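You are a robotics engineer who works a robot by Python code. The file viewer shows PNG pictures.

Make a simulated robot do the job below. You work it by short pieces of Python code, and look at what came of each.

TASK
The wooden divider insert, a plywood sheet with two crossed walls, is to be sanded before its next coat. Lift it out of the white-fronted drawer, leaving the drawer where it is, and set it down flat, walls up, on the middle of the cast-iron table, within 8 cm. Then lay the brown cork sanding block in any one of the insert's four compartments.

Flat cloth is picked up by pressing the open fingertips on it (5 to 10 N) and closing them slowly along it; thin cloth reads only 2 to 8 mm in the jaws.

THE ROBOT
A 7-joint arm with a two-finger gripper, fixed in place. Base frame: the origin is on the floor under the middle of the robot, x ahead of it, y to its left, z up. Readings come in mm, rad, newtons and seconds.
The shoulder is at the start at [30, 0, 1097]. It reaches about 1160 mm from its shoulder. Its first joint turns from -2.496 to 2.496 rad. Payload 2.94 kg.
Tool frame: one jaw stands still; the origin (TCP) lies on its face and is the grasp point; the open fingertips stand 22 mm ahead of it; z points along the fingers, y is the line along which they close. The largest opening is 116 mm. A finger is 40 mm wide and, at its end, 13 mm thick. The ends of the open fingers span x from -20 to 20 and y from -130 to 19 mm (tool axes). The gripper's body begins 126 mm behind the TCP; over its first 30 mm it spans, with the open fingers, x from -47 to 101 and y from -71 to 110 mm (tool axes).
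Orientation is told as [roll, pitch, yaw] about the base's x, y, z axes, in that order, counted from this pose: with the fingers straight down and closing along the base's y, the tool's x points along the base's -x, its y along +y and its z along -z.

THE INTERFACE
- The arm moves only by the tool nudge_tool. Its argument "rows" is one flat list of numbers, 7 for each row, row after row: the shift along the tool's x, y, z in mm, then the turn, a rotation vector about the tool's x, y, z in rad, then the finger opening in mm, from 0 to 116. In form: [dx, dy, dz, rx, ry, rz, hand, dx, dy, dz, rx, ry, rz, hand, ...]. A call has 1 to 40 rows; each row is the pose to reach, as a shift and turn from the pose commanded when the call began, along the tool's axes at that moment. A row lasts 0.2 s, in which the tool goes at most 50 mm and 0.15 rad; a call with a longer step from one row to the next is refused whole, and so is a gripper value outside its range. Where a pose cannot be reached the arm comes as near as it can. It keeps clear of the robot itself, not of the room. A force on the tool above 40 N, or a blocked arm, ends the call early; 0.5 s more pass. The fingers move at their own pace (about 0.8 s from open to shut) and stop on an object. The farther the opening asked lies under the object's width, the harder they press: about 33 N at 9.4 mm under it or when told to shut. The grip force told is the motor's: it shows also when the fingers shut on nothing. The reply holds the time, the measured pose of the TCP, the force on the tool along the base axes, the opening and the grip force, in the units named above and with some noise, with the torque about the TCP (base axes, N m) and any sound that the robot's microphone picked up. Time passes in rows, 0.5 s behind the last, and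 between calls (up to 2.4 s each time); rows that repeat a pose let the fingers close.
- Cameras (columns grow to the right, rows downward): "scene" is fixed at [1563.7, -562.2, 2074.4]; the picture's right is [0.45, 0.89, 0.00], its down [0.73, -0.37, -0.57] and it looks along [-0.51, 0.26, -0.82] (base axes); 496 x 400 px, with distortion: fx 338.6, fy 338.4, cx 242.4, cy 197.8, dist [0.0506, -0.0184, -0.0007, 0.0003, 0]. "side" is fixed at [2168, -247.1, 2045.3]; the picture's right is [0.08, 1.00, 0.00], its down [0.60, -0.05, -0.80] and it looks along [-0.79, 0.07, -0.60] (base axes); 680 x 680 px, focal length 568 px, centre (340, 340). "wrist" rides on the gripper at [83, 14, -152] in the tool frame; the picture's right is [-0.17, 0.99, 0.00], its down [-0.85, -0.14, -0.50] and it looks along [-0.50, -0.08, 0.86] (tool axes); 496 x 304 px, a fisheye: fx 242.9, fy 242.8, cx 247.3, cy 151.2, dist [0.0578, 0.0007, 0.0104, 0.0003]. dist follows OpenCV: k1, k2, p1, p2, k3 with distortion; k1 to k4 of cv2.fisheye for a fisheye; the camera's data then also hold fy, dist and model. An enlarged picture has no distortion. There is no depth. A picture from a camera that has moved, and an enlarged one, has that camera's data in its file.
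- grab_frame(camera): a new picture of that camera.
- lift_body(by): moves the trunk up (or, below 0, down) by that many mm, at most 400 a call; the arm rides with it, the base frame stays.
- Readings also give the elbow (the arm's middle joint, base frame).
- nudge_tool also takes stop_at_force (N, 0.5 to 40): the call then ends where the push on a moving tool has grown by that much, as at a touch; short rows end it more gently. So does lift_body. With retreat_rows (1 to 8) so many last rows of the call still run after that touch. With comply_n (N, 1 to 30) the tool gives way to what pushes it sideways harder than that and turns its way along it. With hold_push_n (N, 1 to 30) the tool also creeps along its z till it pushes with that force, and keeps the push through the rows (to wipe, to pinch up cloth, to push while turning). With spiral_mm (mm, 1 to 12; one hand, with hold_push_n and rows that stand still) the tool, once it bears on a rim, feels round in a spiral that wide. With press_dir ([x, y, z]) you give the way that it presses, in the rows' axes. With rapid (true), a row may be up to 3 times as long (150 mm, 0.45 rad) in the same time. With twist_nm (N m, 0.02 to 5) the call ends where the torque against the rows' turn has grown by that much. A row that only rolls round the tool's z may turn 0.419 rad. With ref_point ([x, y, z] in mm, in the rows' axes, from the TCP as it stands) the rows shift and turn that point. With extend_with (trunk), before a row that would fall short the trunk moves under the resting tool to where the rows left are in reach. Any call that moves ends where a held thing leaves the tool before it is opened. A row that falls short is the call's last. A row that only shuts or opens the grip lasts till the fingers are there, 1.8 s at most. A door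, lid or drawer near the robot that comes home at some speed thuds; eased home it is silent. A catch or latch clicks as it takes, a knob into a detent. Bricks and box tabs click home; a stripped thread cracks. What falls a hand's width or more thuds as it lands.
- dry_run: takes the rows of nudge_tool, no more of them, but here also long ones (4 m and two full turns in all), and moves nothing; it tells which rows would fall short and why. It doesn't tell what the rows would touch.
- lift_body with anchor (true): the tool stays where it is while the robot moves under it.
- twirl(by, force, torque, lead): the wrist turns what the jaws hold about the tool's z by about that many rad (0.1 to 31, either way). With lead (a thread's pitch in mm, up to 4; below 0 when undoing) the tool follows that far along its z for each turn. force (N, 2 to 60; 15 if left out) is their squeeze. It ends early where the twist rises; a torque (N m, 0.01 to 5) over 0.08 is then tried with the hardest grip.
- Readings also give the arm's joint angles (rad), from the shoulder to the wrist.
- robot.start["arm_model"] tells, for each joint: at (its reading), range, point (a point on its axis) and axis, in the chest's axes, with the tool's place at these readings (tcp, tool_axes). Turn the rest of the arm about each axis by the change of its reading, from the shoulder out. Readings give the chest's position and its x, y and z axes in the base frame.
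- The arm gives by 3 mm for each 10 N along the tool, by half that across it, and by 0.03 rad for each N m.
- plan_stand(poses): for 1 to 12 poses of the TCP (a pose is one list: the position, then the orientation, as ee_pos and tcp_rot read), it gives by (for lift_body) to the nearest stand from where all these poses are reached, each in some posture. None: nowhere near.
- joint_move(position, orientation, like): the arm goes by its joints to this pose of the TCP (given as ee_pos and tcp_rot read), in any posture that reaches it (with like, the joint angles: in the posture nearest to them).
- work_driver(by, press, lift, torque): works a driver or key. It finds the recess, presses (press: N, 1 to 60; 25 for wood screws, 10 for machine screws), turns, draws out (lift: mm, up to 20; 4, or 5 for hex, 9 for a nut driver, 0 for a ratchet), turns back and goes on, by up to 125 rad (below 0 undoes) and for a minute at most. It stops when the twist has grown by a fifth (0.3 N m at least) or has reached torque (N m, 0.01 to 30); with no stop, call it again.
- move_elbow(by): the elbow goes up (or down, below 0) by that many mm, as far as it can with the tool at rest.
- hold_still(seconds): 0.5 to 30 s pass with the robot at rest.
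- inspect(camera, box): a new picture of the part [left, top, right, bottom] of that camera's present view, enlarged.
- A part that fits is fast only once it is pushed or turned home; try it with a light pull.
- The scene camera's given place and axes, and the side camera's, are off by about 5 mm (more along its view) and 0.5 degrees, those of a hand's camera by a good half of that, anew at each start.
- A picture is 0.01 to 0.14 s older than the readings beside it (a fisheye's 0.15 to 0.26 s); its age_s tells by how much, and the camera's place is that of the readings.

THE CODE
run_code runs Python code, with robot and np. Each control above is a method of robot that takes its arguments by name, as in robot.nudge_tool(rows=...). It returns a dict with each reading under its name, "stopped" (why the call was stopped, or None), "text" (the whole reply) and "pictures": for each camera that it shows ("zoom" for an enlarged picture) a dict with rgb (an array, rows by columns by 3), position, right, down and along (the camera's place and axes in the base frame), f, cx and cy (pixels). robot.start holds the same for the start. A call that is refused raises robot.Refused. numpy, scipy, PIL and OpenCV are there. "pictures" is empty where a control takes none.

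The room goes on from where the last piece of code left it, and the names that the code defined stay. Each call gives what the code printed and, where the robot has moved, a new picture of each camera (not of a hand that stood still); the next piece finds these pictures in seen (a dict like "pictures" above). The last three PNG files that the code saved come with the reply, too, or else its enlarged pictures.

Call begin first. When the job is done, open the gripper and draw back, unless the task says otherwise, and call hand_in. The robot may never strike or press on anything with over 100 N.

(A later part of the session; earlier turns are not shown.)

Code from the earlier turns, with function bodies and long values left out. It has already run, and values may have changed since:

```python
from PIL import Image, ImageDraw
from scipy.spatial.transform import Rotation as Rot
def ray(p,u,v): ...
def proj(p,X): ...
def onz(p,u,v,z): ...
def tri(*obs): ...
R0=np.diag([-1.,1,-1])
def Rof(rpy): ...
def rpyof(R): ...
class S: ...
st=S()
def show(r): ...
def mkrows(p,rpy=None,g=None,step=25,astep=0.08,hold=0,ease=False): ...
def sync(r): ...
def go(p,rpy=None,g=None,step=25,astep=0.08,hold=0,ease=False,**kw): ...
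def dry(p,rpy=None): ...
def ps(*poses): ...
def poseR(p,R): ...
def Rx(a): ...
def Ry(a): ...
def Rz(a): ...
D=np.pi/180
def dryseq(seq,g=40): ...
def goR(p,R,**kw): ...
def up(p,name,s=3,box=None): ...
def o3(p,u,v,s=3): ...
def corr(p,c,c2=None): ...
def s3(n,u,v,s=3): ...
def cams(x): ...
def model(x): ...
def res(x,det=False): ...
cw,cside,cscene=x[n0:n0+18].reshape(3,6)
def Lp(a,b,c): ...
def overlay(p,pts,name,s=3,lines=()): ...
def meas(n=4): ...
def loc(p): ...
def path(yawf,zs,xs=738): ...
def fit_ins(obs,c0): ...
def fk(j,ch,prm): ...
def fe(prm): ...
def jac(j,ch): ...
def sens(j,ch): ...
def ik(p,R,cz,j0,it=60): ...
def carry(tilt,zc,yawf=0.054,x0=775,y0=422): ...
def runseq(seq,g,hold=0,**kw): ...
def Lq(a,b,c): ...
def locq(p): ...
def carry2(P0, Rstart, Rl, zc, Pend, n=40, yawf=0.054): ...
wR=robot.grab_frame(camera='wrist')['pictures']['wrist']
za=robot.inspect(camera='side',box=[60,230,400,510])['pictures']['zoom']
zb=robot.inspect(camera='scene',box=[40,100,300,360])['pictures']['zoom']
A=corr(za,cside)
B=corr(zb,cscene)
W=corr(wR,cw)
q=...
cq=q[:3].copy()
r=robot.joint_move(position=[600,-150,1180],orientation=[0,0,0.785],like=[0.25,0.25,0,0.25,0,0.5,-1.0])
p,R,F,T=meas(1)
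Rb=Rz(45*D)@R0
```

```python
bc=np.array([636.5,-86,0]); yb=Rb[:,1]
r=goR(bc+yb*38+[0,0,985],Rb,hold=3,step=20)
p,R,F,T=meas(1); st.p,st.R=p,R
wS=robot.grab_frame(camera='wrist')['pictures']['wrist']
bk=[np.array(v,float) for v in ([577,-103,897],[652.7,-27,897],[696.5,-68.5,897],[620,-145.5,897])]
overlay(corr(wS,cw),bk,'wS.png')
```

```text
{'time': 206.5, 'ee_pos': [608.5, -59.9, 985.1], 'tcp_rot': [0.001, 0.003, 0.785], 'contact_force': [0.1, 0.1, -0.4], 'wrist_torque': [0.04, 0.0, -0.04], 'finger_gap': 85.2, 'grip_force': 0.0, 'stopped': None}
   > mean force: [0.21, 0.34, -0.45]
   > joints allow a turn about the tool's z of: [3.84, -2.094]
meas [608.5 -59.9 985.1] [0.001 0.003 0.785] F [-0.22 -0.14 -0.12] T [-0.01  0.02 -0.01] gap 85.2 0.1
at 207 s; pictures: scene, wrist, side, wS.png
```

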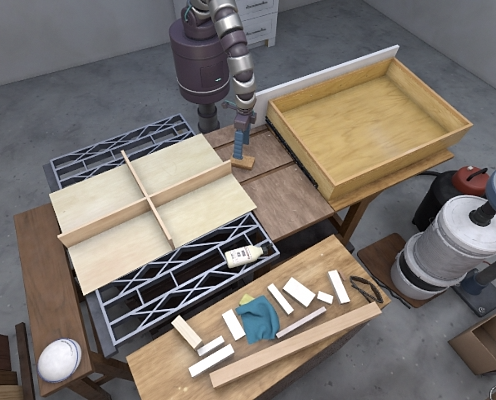

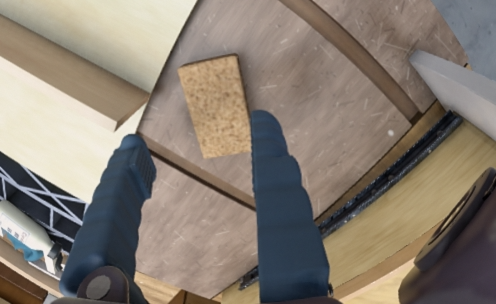

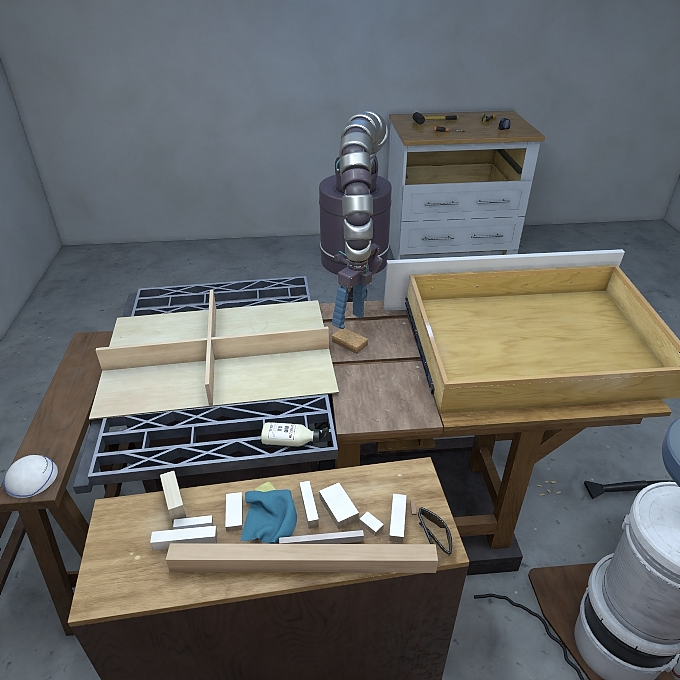

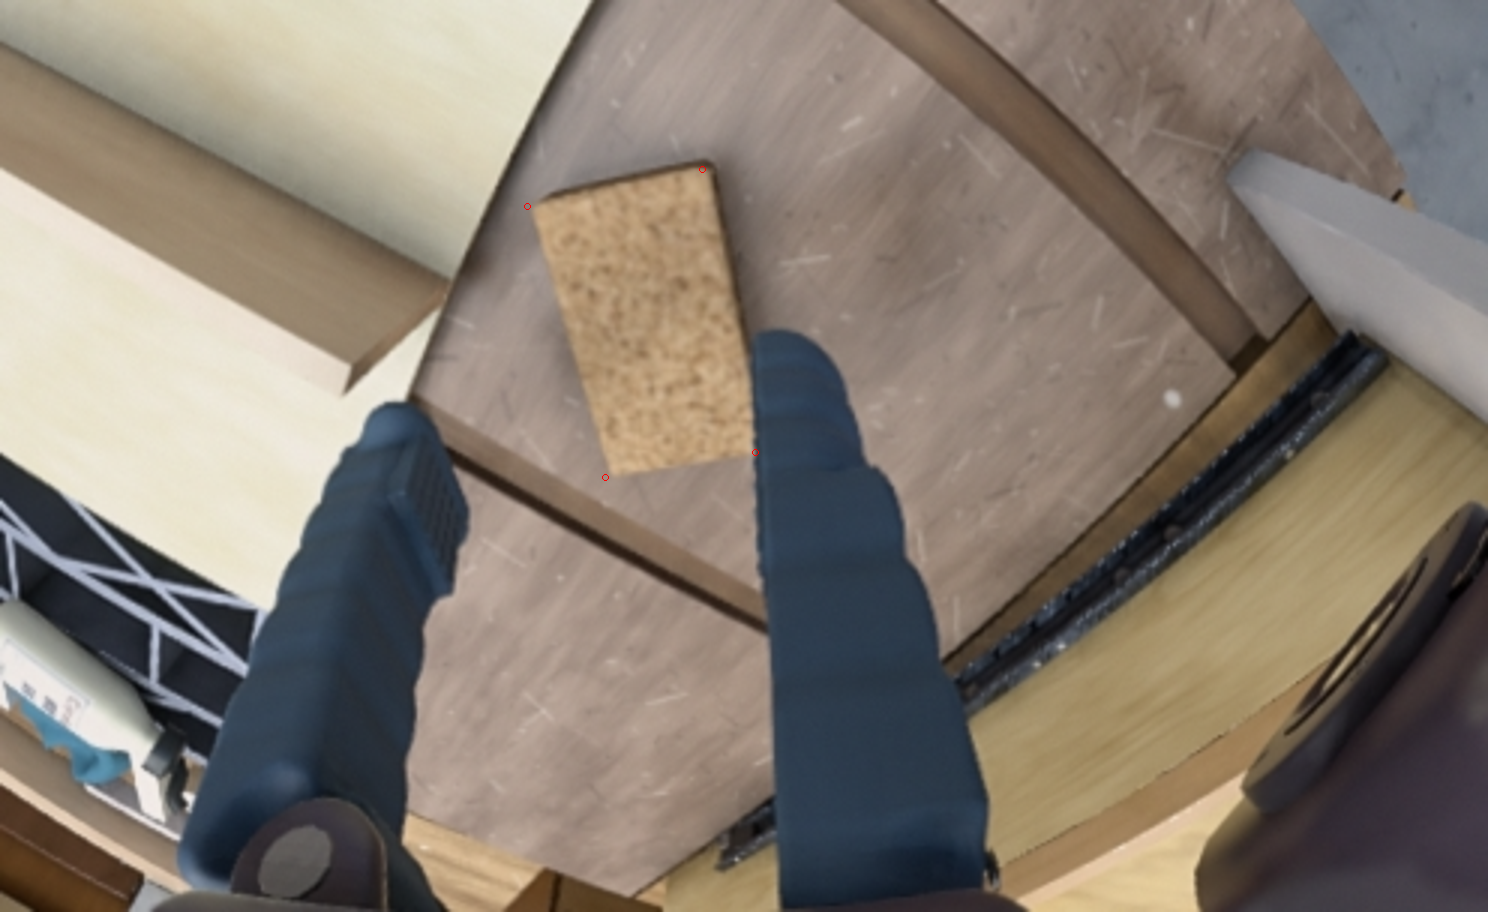

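```python
r=goR(bc+yb*39+[0,0,930],Rb,g=78,step=12,hold=1)
r=goR(bc+yb*39+[0,0,896],Rb,step=4,hold=1,stop_at_force=3)
p,R,F,T=meas(1); st.p,st.R=p,R
wT=robot.grab_frame(camera='wrist')['pictures']['wrist']; up(wT,'wT.png',2)
if not r['stopped']:
    r=go(p-yb*5.5,None,step=2,hold=1)
    r=go(st.p,None,g=66,hold=1)
    r=go(st.p,None,g=53,hold=4)
a=robot.inspect(camera='side',box=[300,270,410,380]);Image.fromarray(a['pictures']['zoom']['rgb']).save('a.png')
```

```text
{'time': 209.0, 'ee_pos': [609.7, -58.7, 929.1], 'tcp_rot': [0.003, 0.003, 0.785], 'contact_force': [-0.1, 0.4, -0.4], 'wrist_torque': [-0.01, -0.01, 0.01], 'finger_gap': 78.3, 'grip_force': 0.0, 'stopped': None}
   > joints allow a turn about the tool's z of: [4.014, -2.094]
{'time': 210.7, 'ee_pos': [610.6, -57.3, 916.4], 'tcp_rot': [0.001, 0.003, 0.785], 'contact_force': [-0.1, -1.1, -0.4], 'wrist_torque': [-0.01, -0.03, 0.02], 'finger_gap': 78.3, 'grip_force': 0.0, 'stopped': "stopped in row 6: the force on the tool changed by as much as was asked; the commanded pose now lies on the row's line, as far along as the tool got"}
   > joints allow a turn about the tool's z of: [4.014, -2.094]
   > stopped in row 6: the force on the tool changed by as much as was asked; the commanded pose now lies on the row's line, as far along as the tool got
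meas [610.6 -57.5 916.5] [0.003 0.003 0.785] F [ 0.35 -0.07  0.19] T [-0.01 -0.03 -0.01] gap 78.3 0.1
at 211 s; pictures: scene, wrist, side, wT.png, a.png
```

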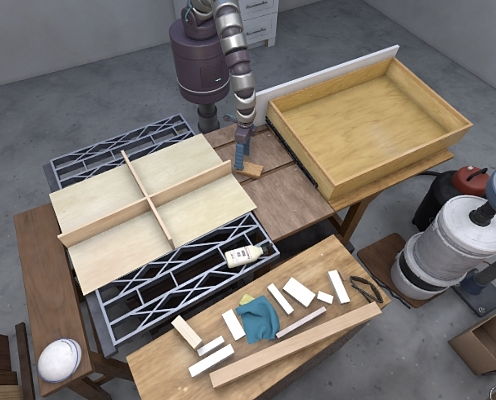

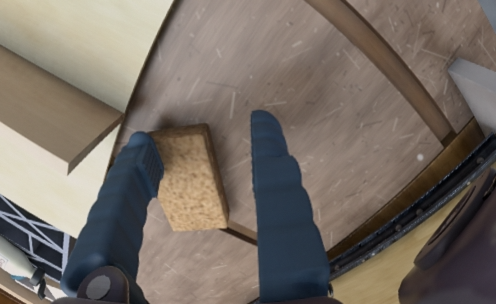

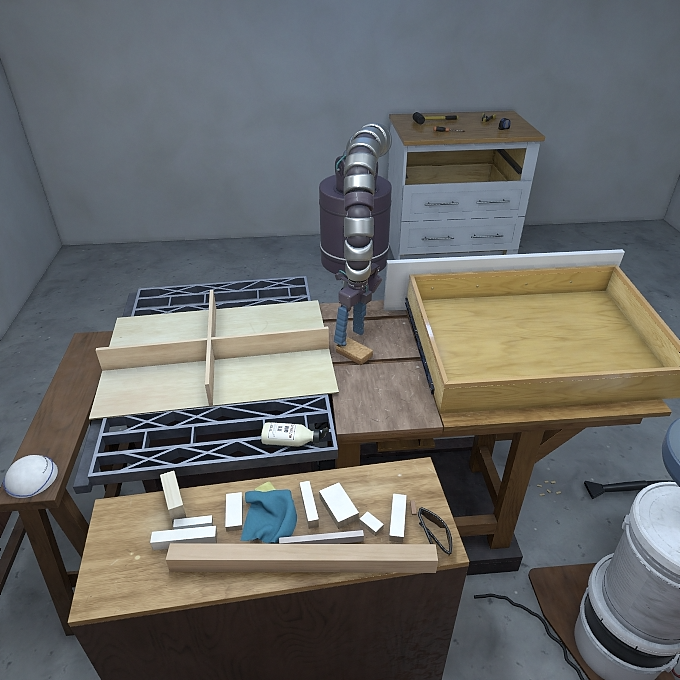

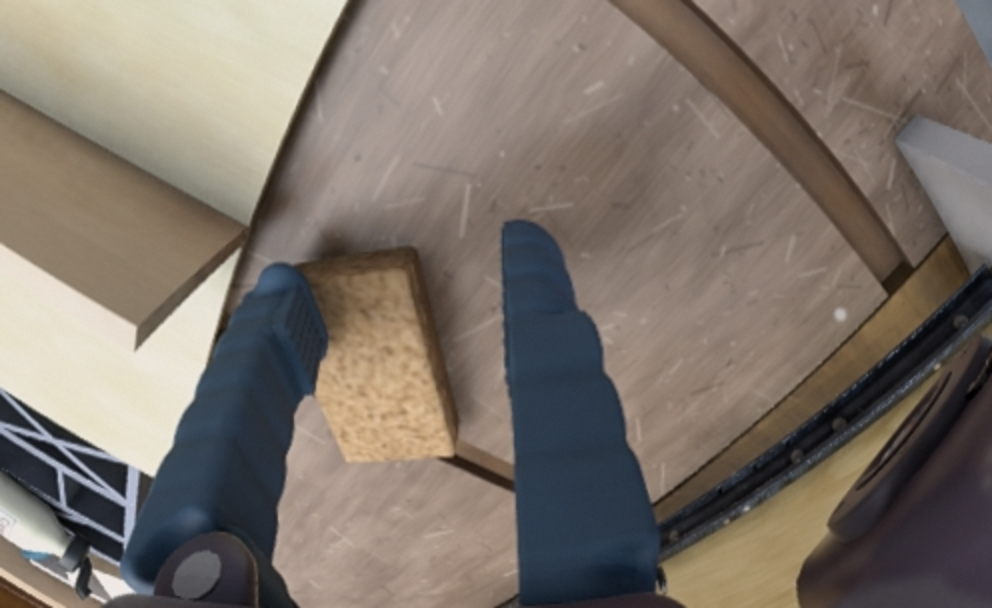

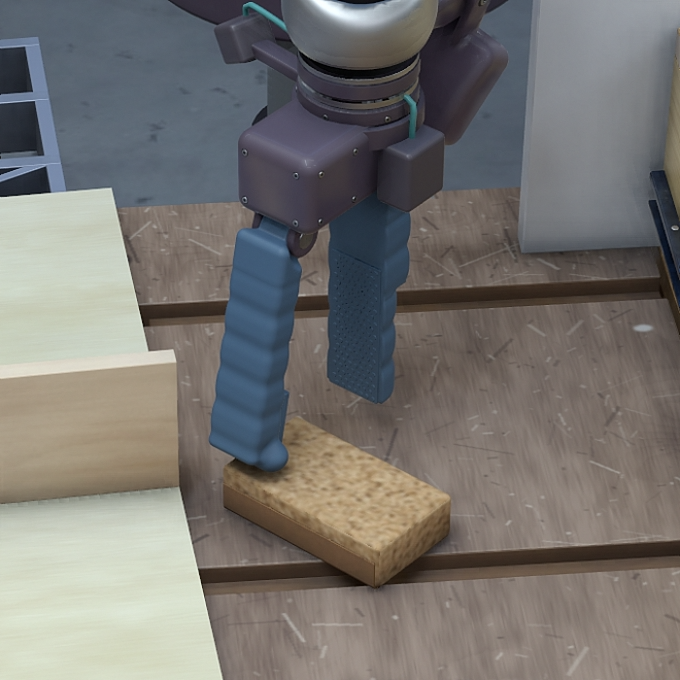

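```python
Za=corr(a['pictures']['zoom'],cside); WT=corr(wT,cw); WS=corr(wS,cw)
print('before',[onz(*o3(WS,*uv),897).round(1) for uv in ((535,205),(708,168),(612,474))])
print('now side',[onz(Za,*uv,897).round(1) for uv in ((301,418),(450,497),(379,554),(224,467))])
print('now wrist',[onz(*o3(WT,*uv,2),897).round(1) for uv in ((408,266),(453,455),(346,461))])
print(tri((Za,301,418),o3(WT,408,266,2)),tri((Za,450,497),o3(WT,453,455,2)),tri((Za,379,554),o3(WT,346,461,2)))
r=go(st.p+[0,0,70],None,step=12,hold=3)
p,R,F,T=meas(1); st.p,st.R=p,R
wU=robot.grab_frame(camera='wrist')['pictures']['wrist']; up(wU,'wU.png')
za=robot.inspect(camera='side',box=[300,290,410,400])['pictures']['zoom'];Image.fromarray(za['rgb']).save('a.png')
zb=robot.inspect(camera='scene',box=[205,125,295,205])['pictures']['zoom'];Image.fromarray(zb['rgb']).save('b.png')
```

```text
before [array([ 618.2, -143.4,  897. ]), array([ 575.7, -101.9,  897. ]), array([693.6, -67.2, 897. ])]
now side [array([640.9, -90. , 897. ]), array([717.5, -18.2, 897. ]), array([761.7, -61.1, 897. ]), array([ 680.8, -135.4,  897. ])]
now wrist [array([634.1, -90.9, 897. ]), array([715.4, -17.4, 897. ]), array([756.3, -61.2, 897. ])]
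(array([636.041, -90.018, 893.261]), [0.5, 0.5]) (array([716.088, -17.517, 896.15 ]), [0.5, 0.5]) (array([758.989, -60.706, 894.796]), [0.1, 0.1])
{'time': 213.0, 'ee_pos': [610.1, -58.2, 985.7], 'tcp_rot': [-0.003, -0.001, 0.785], 'contact_force': [0.2, -0.1, 0.1], 'wrist_torque': [0.01, 0.03, -0.01], 'finger_gap': 78.3, 'grip_force': 0.1, 'stopped': None}
   > mean force: [-0.01, -0.13, 0.28]
   > joints allow a turn about the tool's z of: [3.84, -2.094]
meas [610.1 -58.2 985.6] [-0.003 -0.001  0.785] F [ 0.34 -0.11 -0.04] T [ 0.    0.01 -0.01] gap 78.3 0.0
at 214 s; pictures: scene, wrist, side, wU.png, a.png, b.png
```

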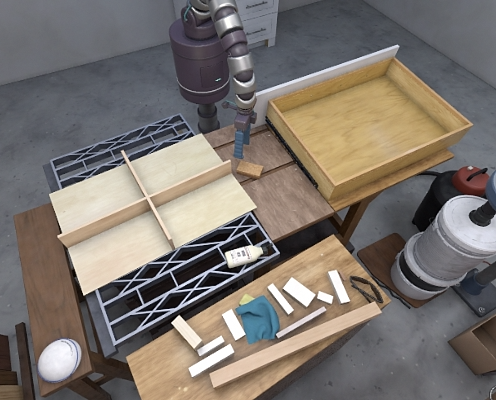

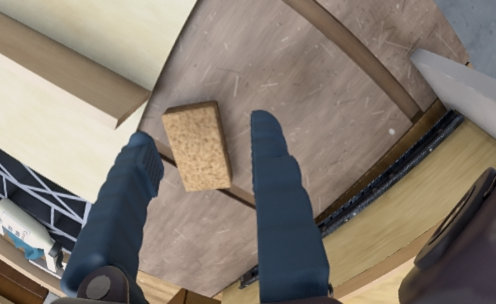

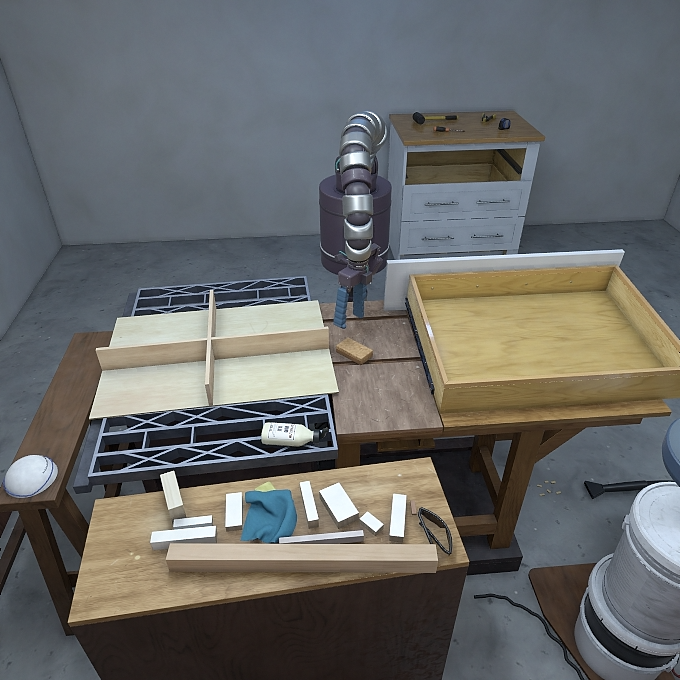

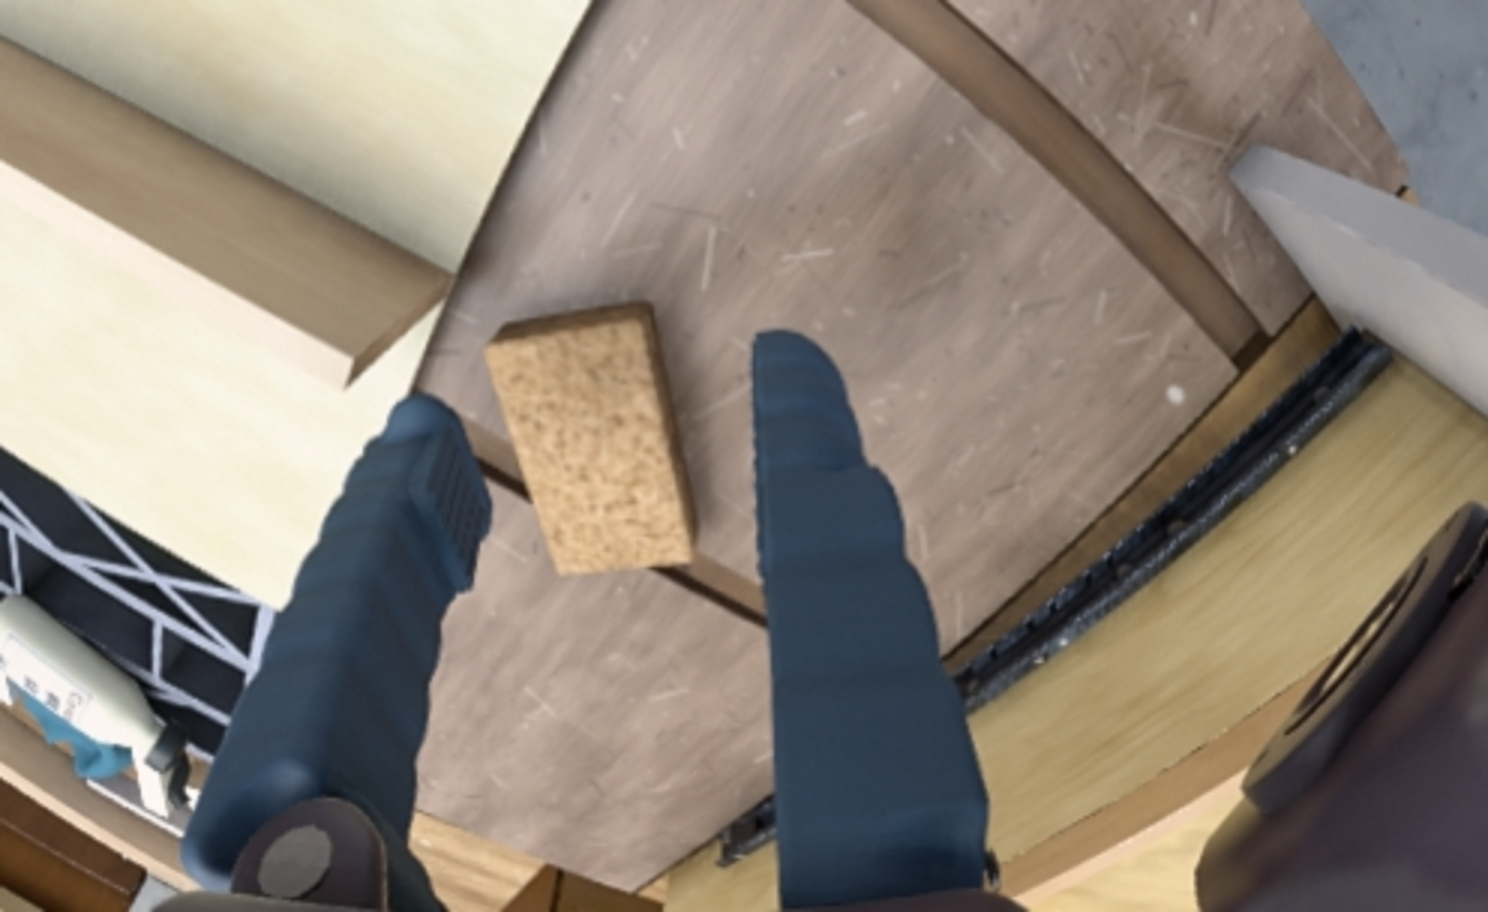

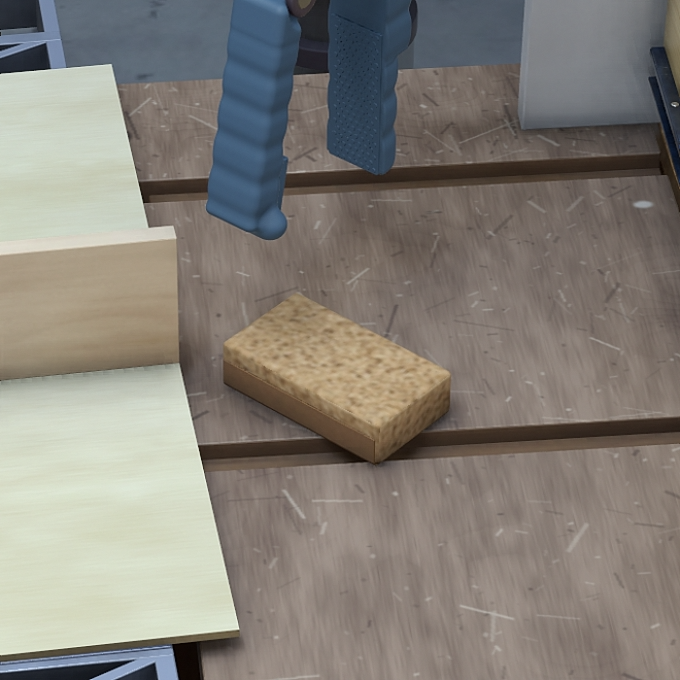

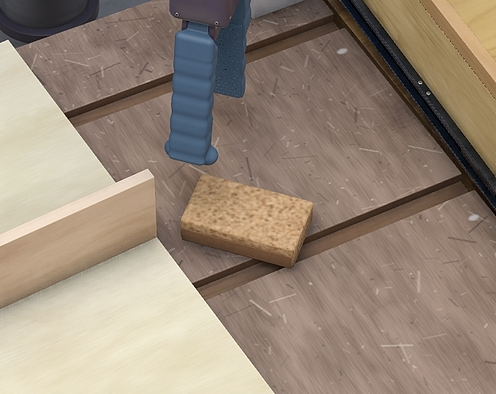

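```python
A=corr(za,cside);B=corr(zb,cscene);W=corr(wU,cw)
cs=[tri(o3(W,*w),(A,*a_),(B,*b_)) for w,a_,b_ in (((641,317),(296,293),(201,176)),((690,564),(451,372),(313,201)),((561,574),(379,430),(296,252)),((487,347),(224,344),(182,212)))]
for c in cs: print(c)
zt=np.mean([c[0][2] for c in cs])
bk=[onz(*o3(W,*w),zt) for w in ((641,317),(690,564),(561,574),(487,347))]; print(np.array(bk))
bc=np.mean(bk,0); d=(bk[1]-bk[0])+(bk[2]-bk[3]); byaw=np.arctan2(d[1],d[0]); print(bc,byaw/D,np.linalg.norm(bk[0]-bk[3]),np.linalg.norm(bk[1]-bk[2]))
Rb=Rz(byaw)@R0; yb=Rb[:,1]; bc[2]=0
print(dryseq([(bc+yb*41+[0,0,h],Rb) for h in (985,935,890,1030)],g=88))
r=goR(bc+yb*41+[0,0,985],Rb,g=88,step=15,hold=1)
r=goR(bc+yb*41+[0,0,932],Rb,step=8,hold=3,stop_at_force=3)
p,R,F,T=meas(1); st.p,st.R=p,R
wV=robot.grab_frame(camera='wrist')['pictures']['wrist']
overlay(corr(wV,cw),bk,'wV.png')
za=robot.inspect(camera='side',box=[300,290,410,400])['pictures']['zoom'];Image.fromarray(za['rgb']).save('a.png')
```

```text
(array([635.007, -92.046, 892.193]), [1.1, 1.2, 1.7])
(array([714.953, -17.091, 896.581]), [0.4, 0.6, 0.5])
(array([757.206, -59.281, 893.187]), [0.7, 1.3, 0.8])
(array([ 675.245, -133.226,  896.416]), [0.5, 3.8, 3.8])
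[[ 634.095  -91.117  894.594]
 [ 716.584  -15.934  894.594]
 [ 755.708  -58.936  894.594]
 [ 676.829 -133.248  894.594]]
[695.804 -74.809 894.594] 42.81261999739212 60.0097814925616 58.135844775559136
every row is in reach
{'time': 214.9, 'ee_pos': [667.2, -45.3, 985.9], 'tcp_rot': [0.0, -0.001, 0.745], 'contact_force': [0.0, 0.2, 0.3], 'wrist_torque': [-0.01, -0.01, 0.01], 'finger_gap': 88.4, 'grip_force': 0.1, 'stopped': None}
   > joints allow a turn about the tool's z of: [4.014, -2.094]
{'time': 217.7, 'ee_pos': [667.4, -46.1, 931.4], 'tcp_rot': [0.0, -0.001, 0.745], 'contact_force': [-1.0, -0.5, -0.7], 'wrist_torque': [0.01, -0.01, 0.03], 'finger_gap': 88.4, 'grip_force': 0.1, 'stopped': None}
   > mean force: [-0.11, 0.24, 0.08]
   > joints allow a turn about the tool's z of: [4.014, -2.094]
meas [667.3 -46.2 931.4] [ 0.    -0.001  0.745] F [-0.23  0.05 -0.04] T [0.01 0.02 0.01] gap 88.4 0.0
at 218 s; pictures: scene, wrist, side, wV.png, a.png
```

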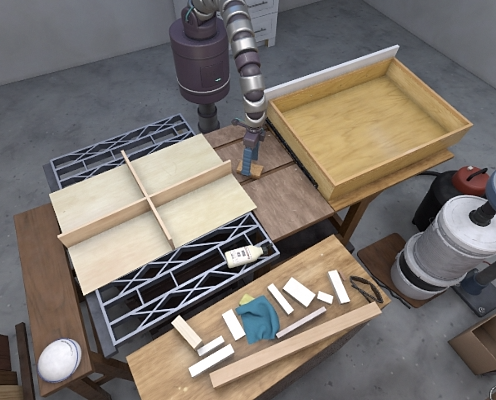

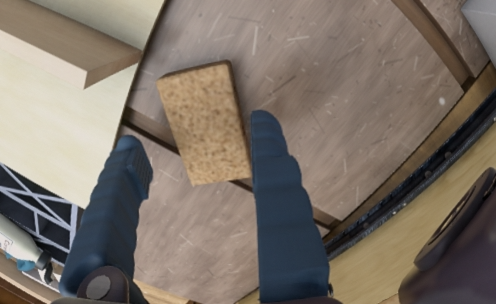

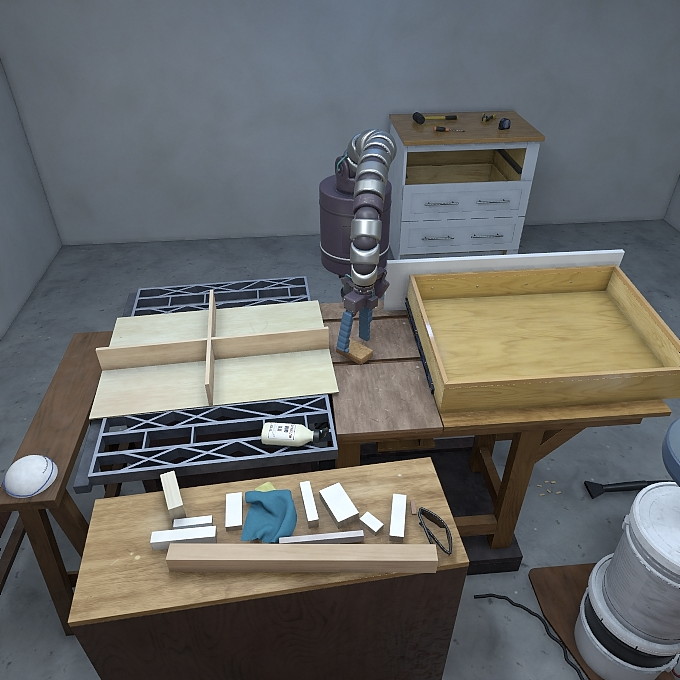

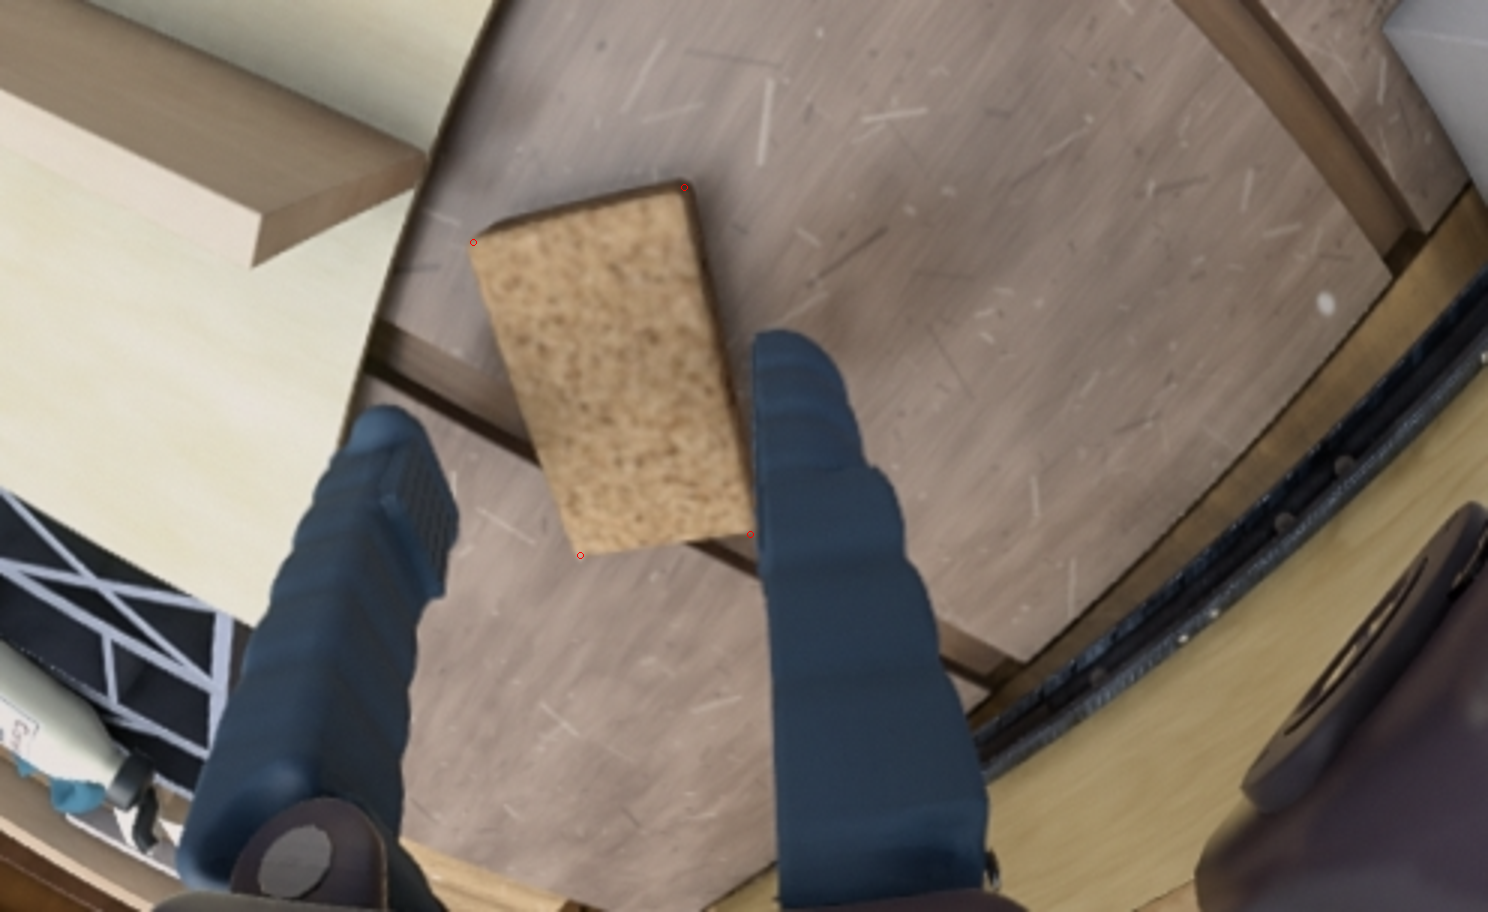

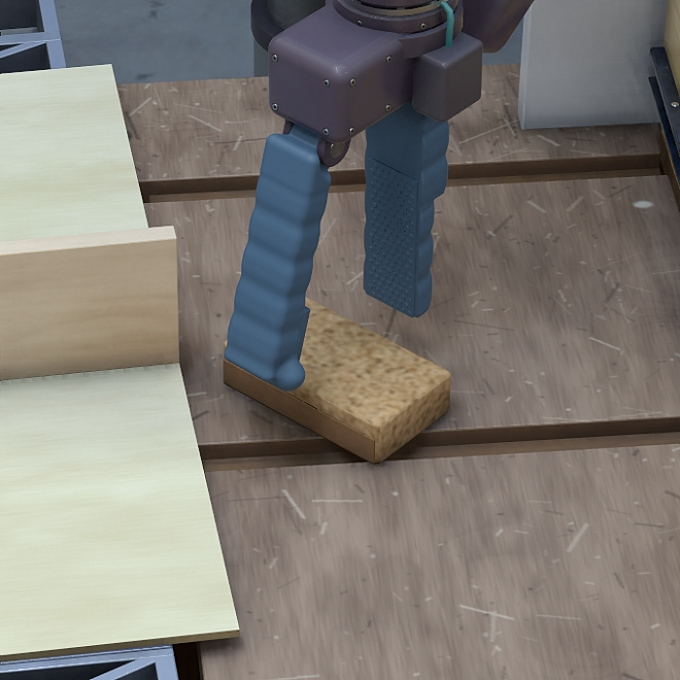

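```python
r=go([p[0],p[1],894],None,step=3,hold=2,stop_at_force=3)
p,R,F,T=meas(1); st.p,st.R=p,R
wW=robot.grab_frame(camera='wrist')['pictures']['wrist']
overlay(corr(wW,cw),bk,'wW.png')
za=robot.inspect(camera='side',box=[300,290,410,400])['pictures']['zoom'];Image.fromarray(za['rgb']).save('a.png')
```

```text
{'time': 221.7, 'ee_pos': [667.7, -45.6, 895.3], 'tcp_rot': [0.0, -0.001, 0.745], 'contact_force': [-1.0, -0.9, 0.1], 'wrist_torque': [-0.01, 0.01, -0.01], 'finger_gap': 88.4, 'grip_force': 0.0, 'stopped': None}
   > mean force: [-0.07, -0.05, 0.03]
   > joints allow a turn about the tool's z of: [4.014, -2.269]
meas [667.9 -45.7 895.4] [ 0.    -0.001  0.745] F [ 0.2   0.09 -0.01] T [ 0.02  0.03 -0.03] gap 88.4 0.0
at 222 s; pictures: scene, wrist, side, wW.png, a.png
```

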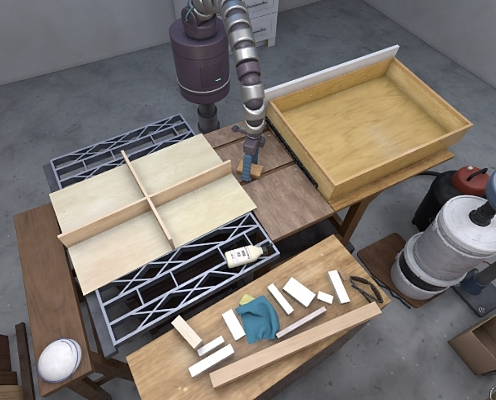

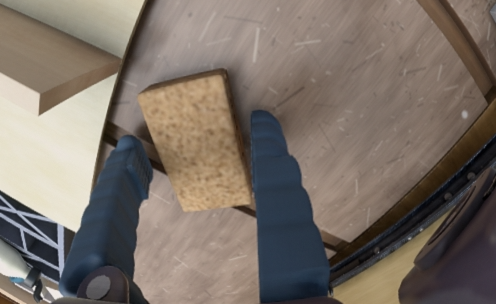

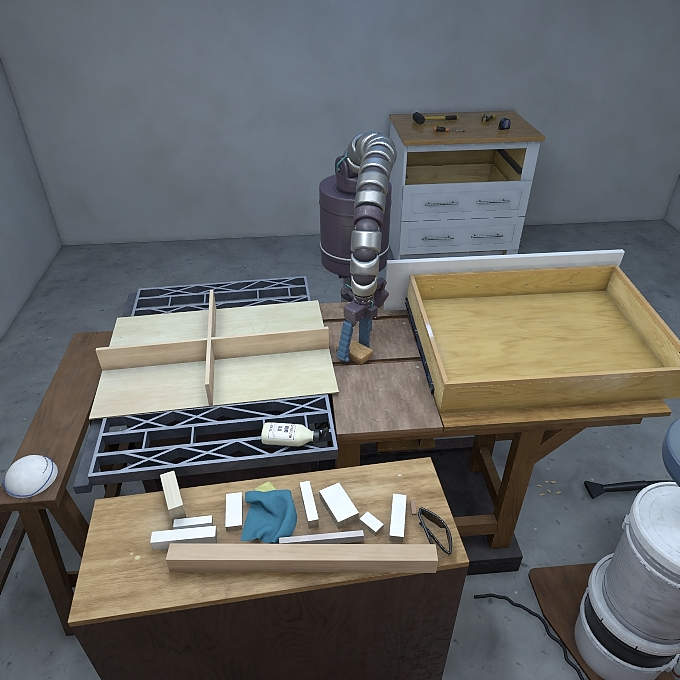

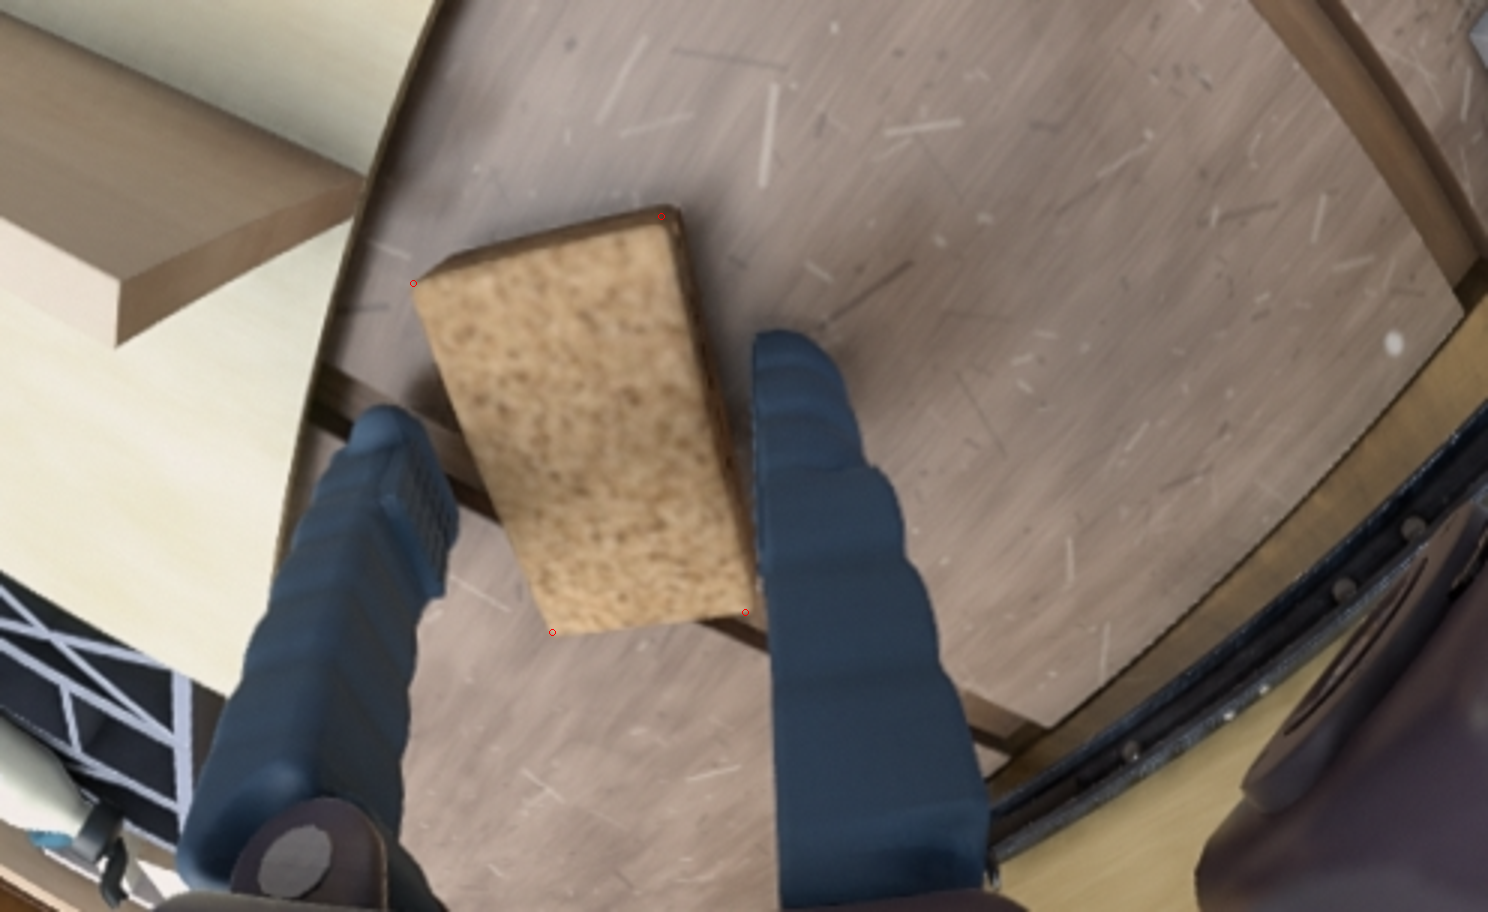

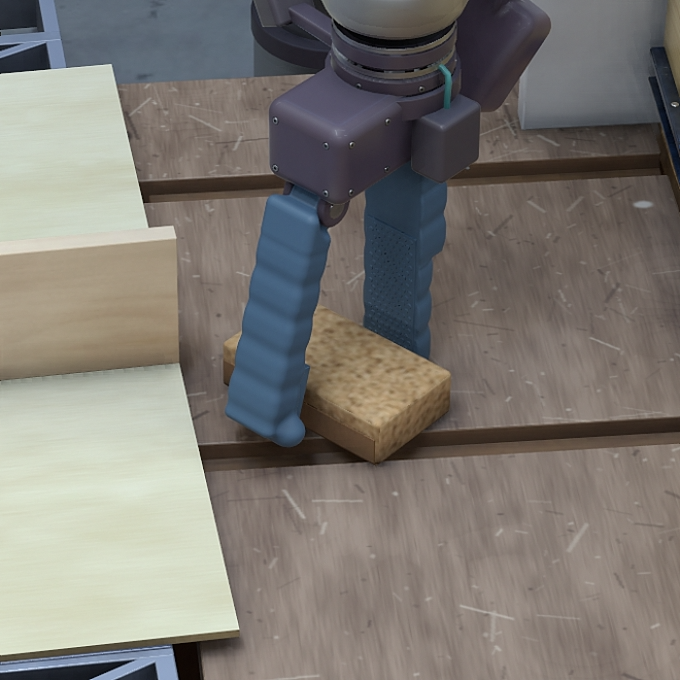

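```python
r=go(p-yb*9,None,g=72,step=2,hold=1)
r=go(st.p,None,g=65,hold=1)
r=go(st.p,None,g=52,hold=4)
zpick=r['ee_pos'][2]
if r['grip_force']>8 and r['finger_gap']>54:
    r=go(st.p+[0,0,30],None,step=6,hold=1)
    r=go([st.p[0],st.p[1],1040],None,step=20,hold=2)
za=robot.inspect(camera='side',box=[280,240,430,400])['pictures']['zoom'];Image.fromarray(za['rgb']).save('a.png')
```

```text
{'time': 223.5, 'ee_pos': [673.6, -52.5, 894.4], 'tcp_rot': [0.004, -0.003, 0.746], 'contact_force': [-0.3, 0.3, 0.3], 'wrist_torque': [0.0, -0.01, -0.05], 'finger_gap': 72.3, 'grip_force': 0.1, 'stopped': None}
   > joints allow a turn about the tool's z of: [4.014, -2.269]
{'time': 224.3, 'ee_pos': [673.8, -51.1, 894.1], 'tcp_rot': [0.004, -0.001, 0.746], 'contact_force': [-0.2, 0.5, 0.5], 'wrist_torque': [0.0, 0.01, 0.02], 'finger_gap': 65.3, 'grip_force': 0.1, 'stopped': None}
   > mean force: [-0.08, -0.3, 0.01]
   > joints allow a turn about the tool's z of: [4.014, -2.269]
{'time': 225.7, 'ee_pos': [673.5, -51.5, 894.3], 'tcp_rot': [0.004, -0.001, 0.746], 'contact_force': [0.0, 0.8, -0.2], 'wrist_torque': [0.02, -0.04, 0.03], 'finger_gap': 60.8, 'grip_force': 28.2, 'stopped': None}
   > mean force: [0.01, -0.23, 0.01]
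   > joints allow a turn about the tool's z of: [4.014, -2.269]
{'time': 227.3, 'ee_pos': [673.9, -51.1, 926.5], 'tcp_rot': [0.006, -0.001, 0.744], 'contact_force': [-0.4, 0.6, -0.7], 'wrist_torque': [0.03, -0.02, -0.03], 'finger_gap': 60.8, 'grip_force': 27.7, 'stopped': None}
   > joints allow a turn about the tool's z of: [4.014, -2.094]
{'time': 228.9, 'ee_pos': [674.6, -52.6, 1038.8], 'tcp_rot': [0.004, 0.003, 0.744], 'contact_force': [-0.3, 0.8, -0.3], 'wrist_torque': [0.03, -0.03, 0.0], 'finger_gap': 60.8, 'grip_force': 28.2, 'stopped': None}
   > mean force: [-0.35, -0.08, 0.7]
   > joints allow a turn about the tool's z of: [4.014, -2.094]
at 229 s; pictures: scene, wrist, side, a.png
```

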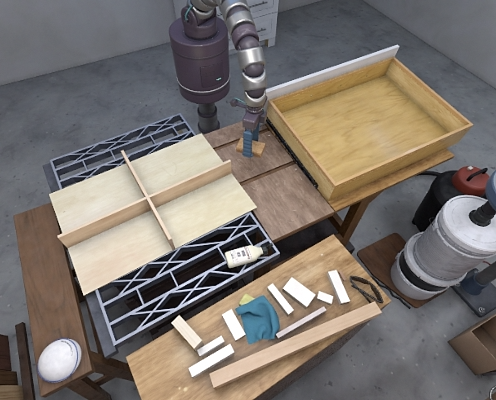

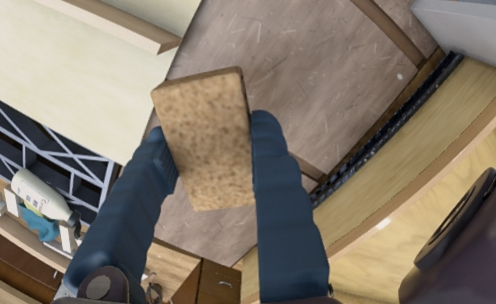

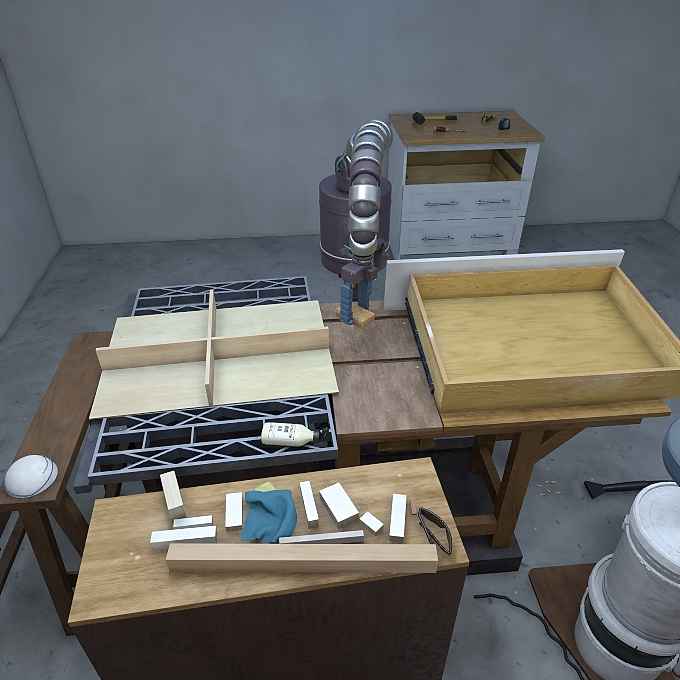

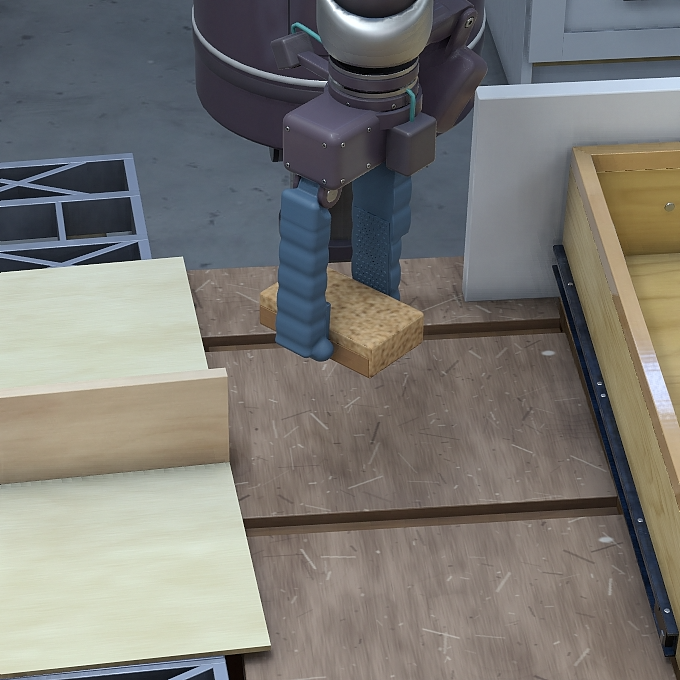

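```python
Rd=Rz(0.066)@R0
tg=Lq(-108,165,0)+Rd[:,1]*30; print(tg)
t=dryseq([([tg[0],tg[1],h],Rd) for h in (1040,940,900)],g=52); print(t)
if t.startswith('every'):
    r=goR([tg[0],tg[1],1040],Rd,step=28,ease=True,hold=1)
    r=goR([tg[0],tg[1],935],Rd,step=15,hold=2)
    r=goR([tg[0],tg[1],902],Rd,step=1.5,stop_at_force=3)
    p,R,F,T=meas(1); st.p,st.R=p,R
za=robot.inspect(camera='side',box=[200,250,350,400])['pictures']['zoom'];Image.fromarray(za['rgb']).save('a.png')
```

```text
[ 540.171 -337.829  885.711]
every row is in reach
{'time': 233.2, 'ee_pos': [541.2, -339.0, 1038.7], 'tcp_rot': [0.0, 0.004, 0.07], 'contact_force': [0.2, 0.8, 0.1], 'wrist_torque': [0.04, 0.0, 0.0], 'finger_gap': 60.8, 'grip_force': 28.4, 'stopped': None}
   > joints allow a turn about the tool's z of: [3.84, -2.269]
{'time': 235.2, 'ee_pos': [541.0, -336.8, 935.7], 'tcp_rot': [0.0, 0.003, 0.07], 'contact_force': [0.0, -0.2, -1.0], 'wrist_torque': [0.04, 0.0, 0.01], 'finger_gap': 60.8, 'grip_force': 28.5, 'stopped': None}
   > mean force: [0.03, 0.07, -0.5]
   > joints allow a turn about the tool's z of: [3.84, -2.269]
{'time': 239.6, 'ee_pos': [540.9, -336.5, 908.9], 'tcp_rot': [0.0, 0.004, 0.07], 'contact_force': [-0.6, 0.2, -0.9], 'wrist_torque': [0.02, 0.0, -0.05], 'finger_gap': 60.8, 'grip_force': 28.2, 'stopped': "stopped in row 19: the force on the tool changed by as much as was asked; the commanded pose now lies on the row's line, as far along as the tool got"}
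   > joints allow a turn about the tool's z of: [3.84, -2.269]
   > stopped in row 19: the force on the tool changed by as much as was asked; the commanded pose now lies on the row's line, as far along as the tool got
meas [ 540.9 -336.4  908.8] [0.    0.004 0.07 ] F [-0.01  0.22 -0.17] T [ 0.05 -0.02 -0.03] gap 60.8 28.1
at 240 s; pictures: scene, wrist, side, a.png
```

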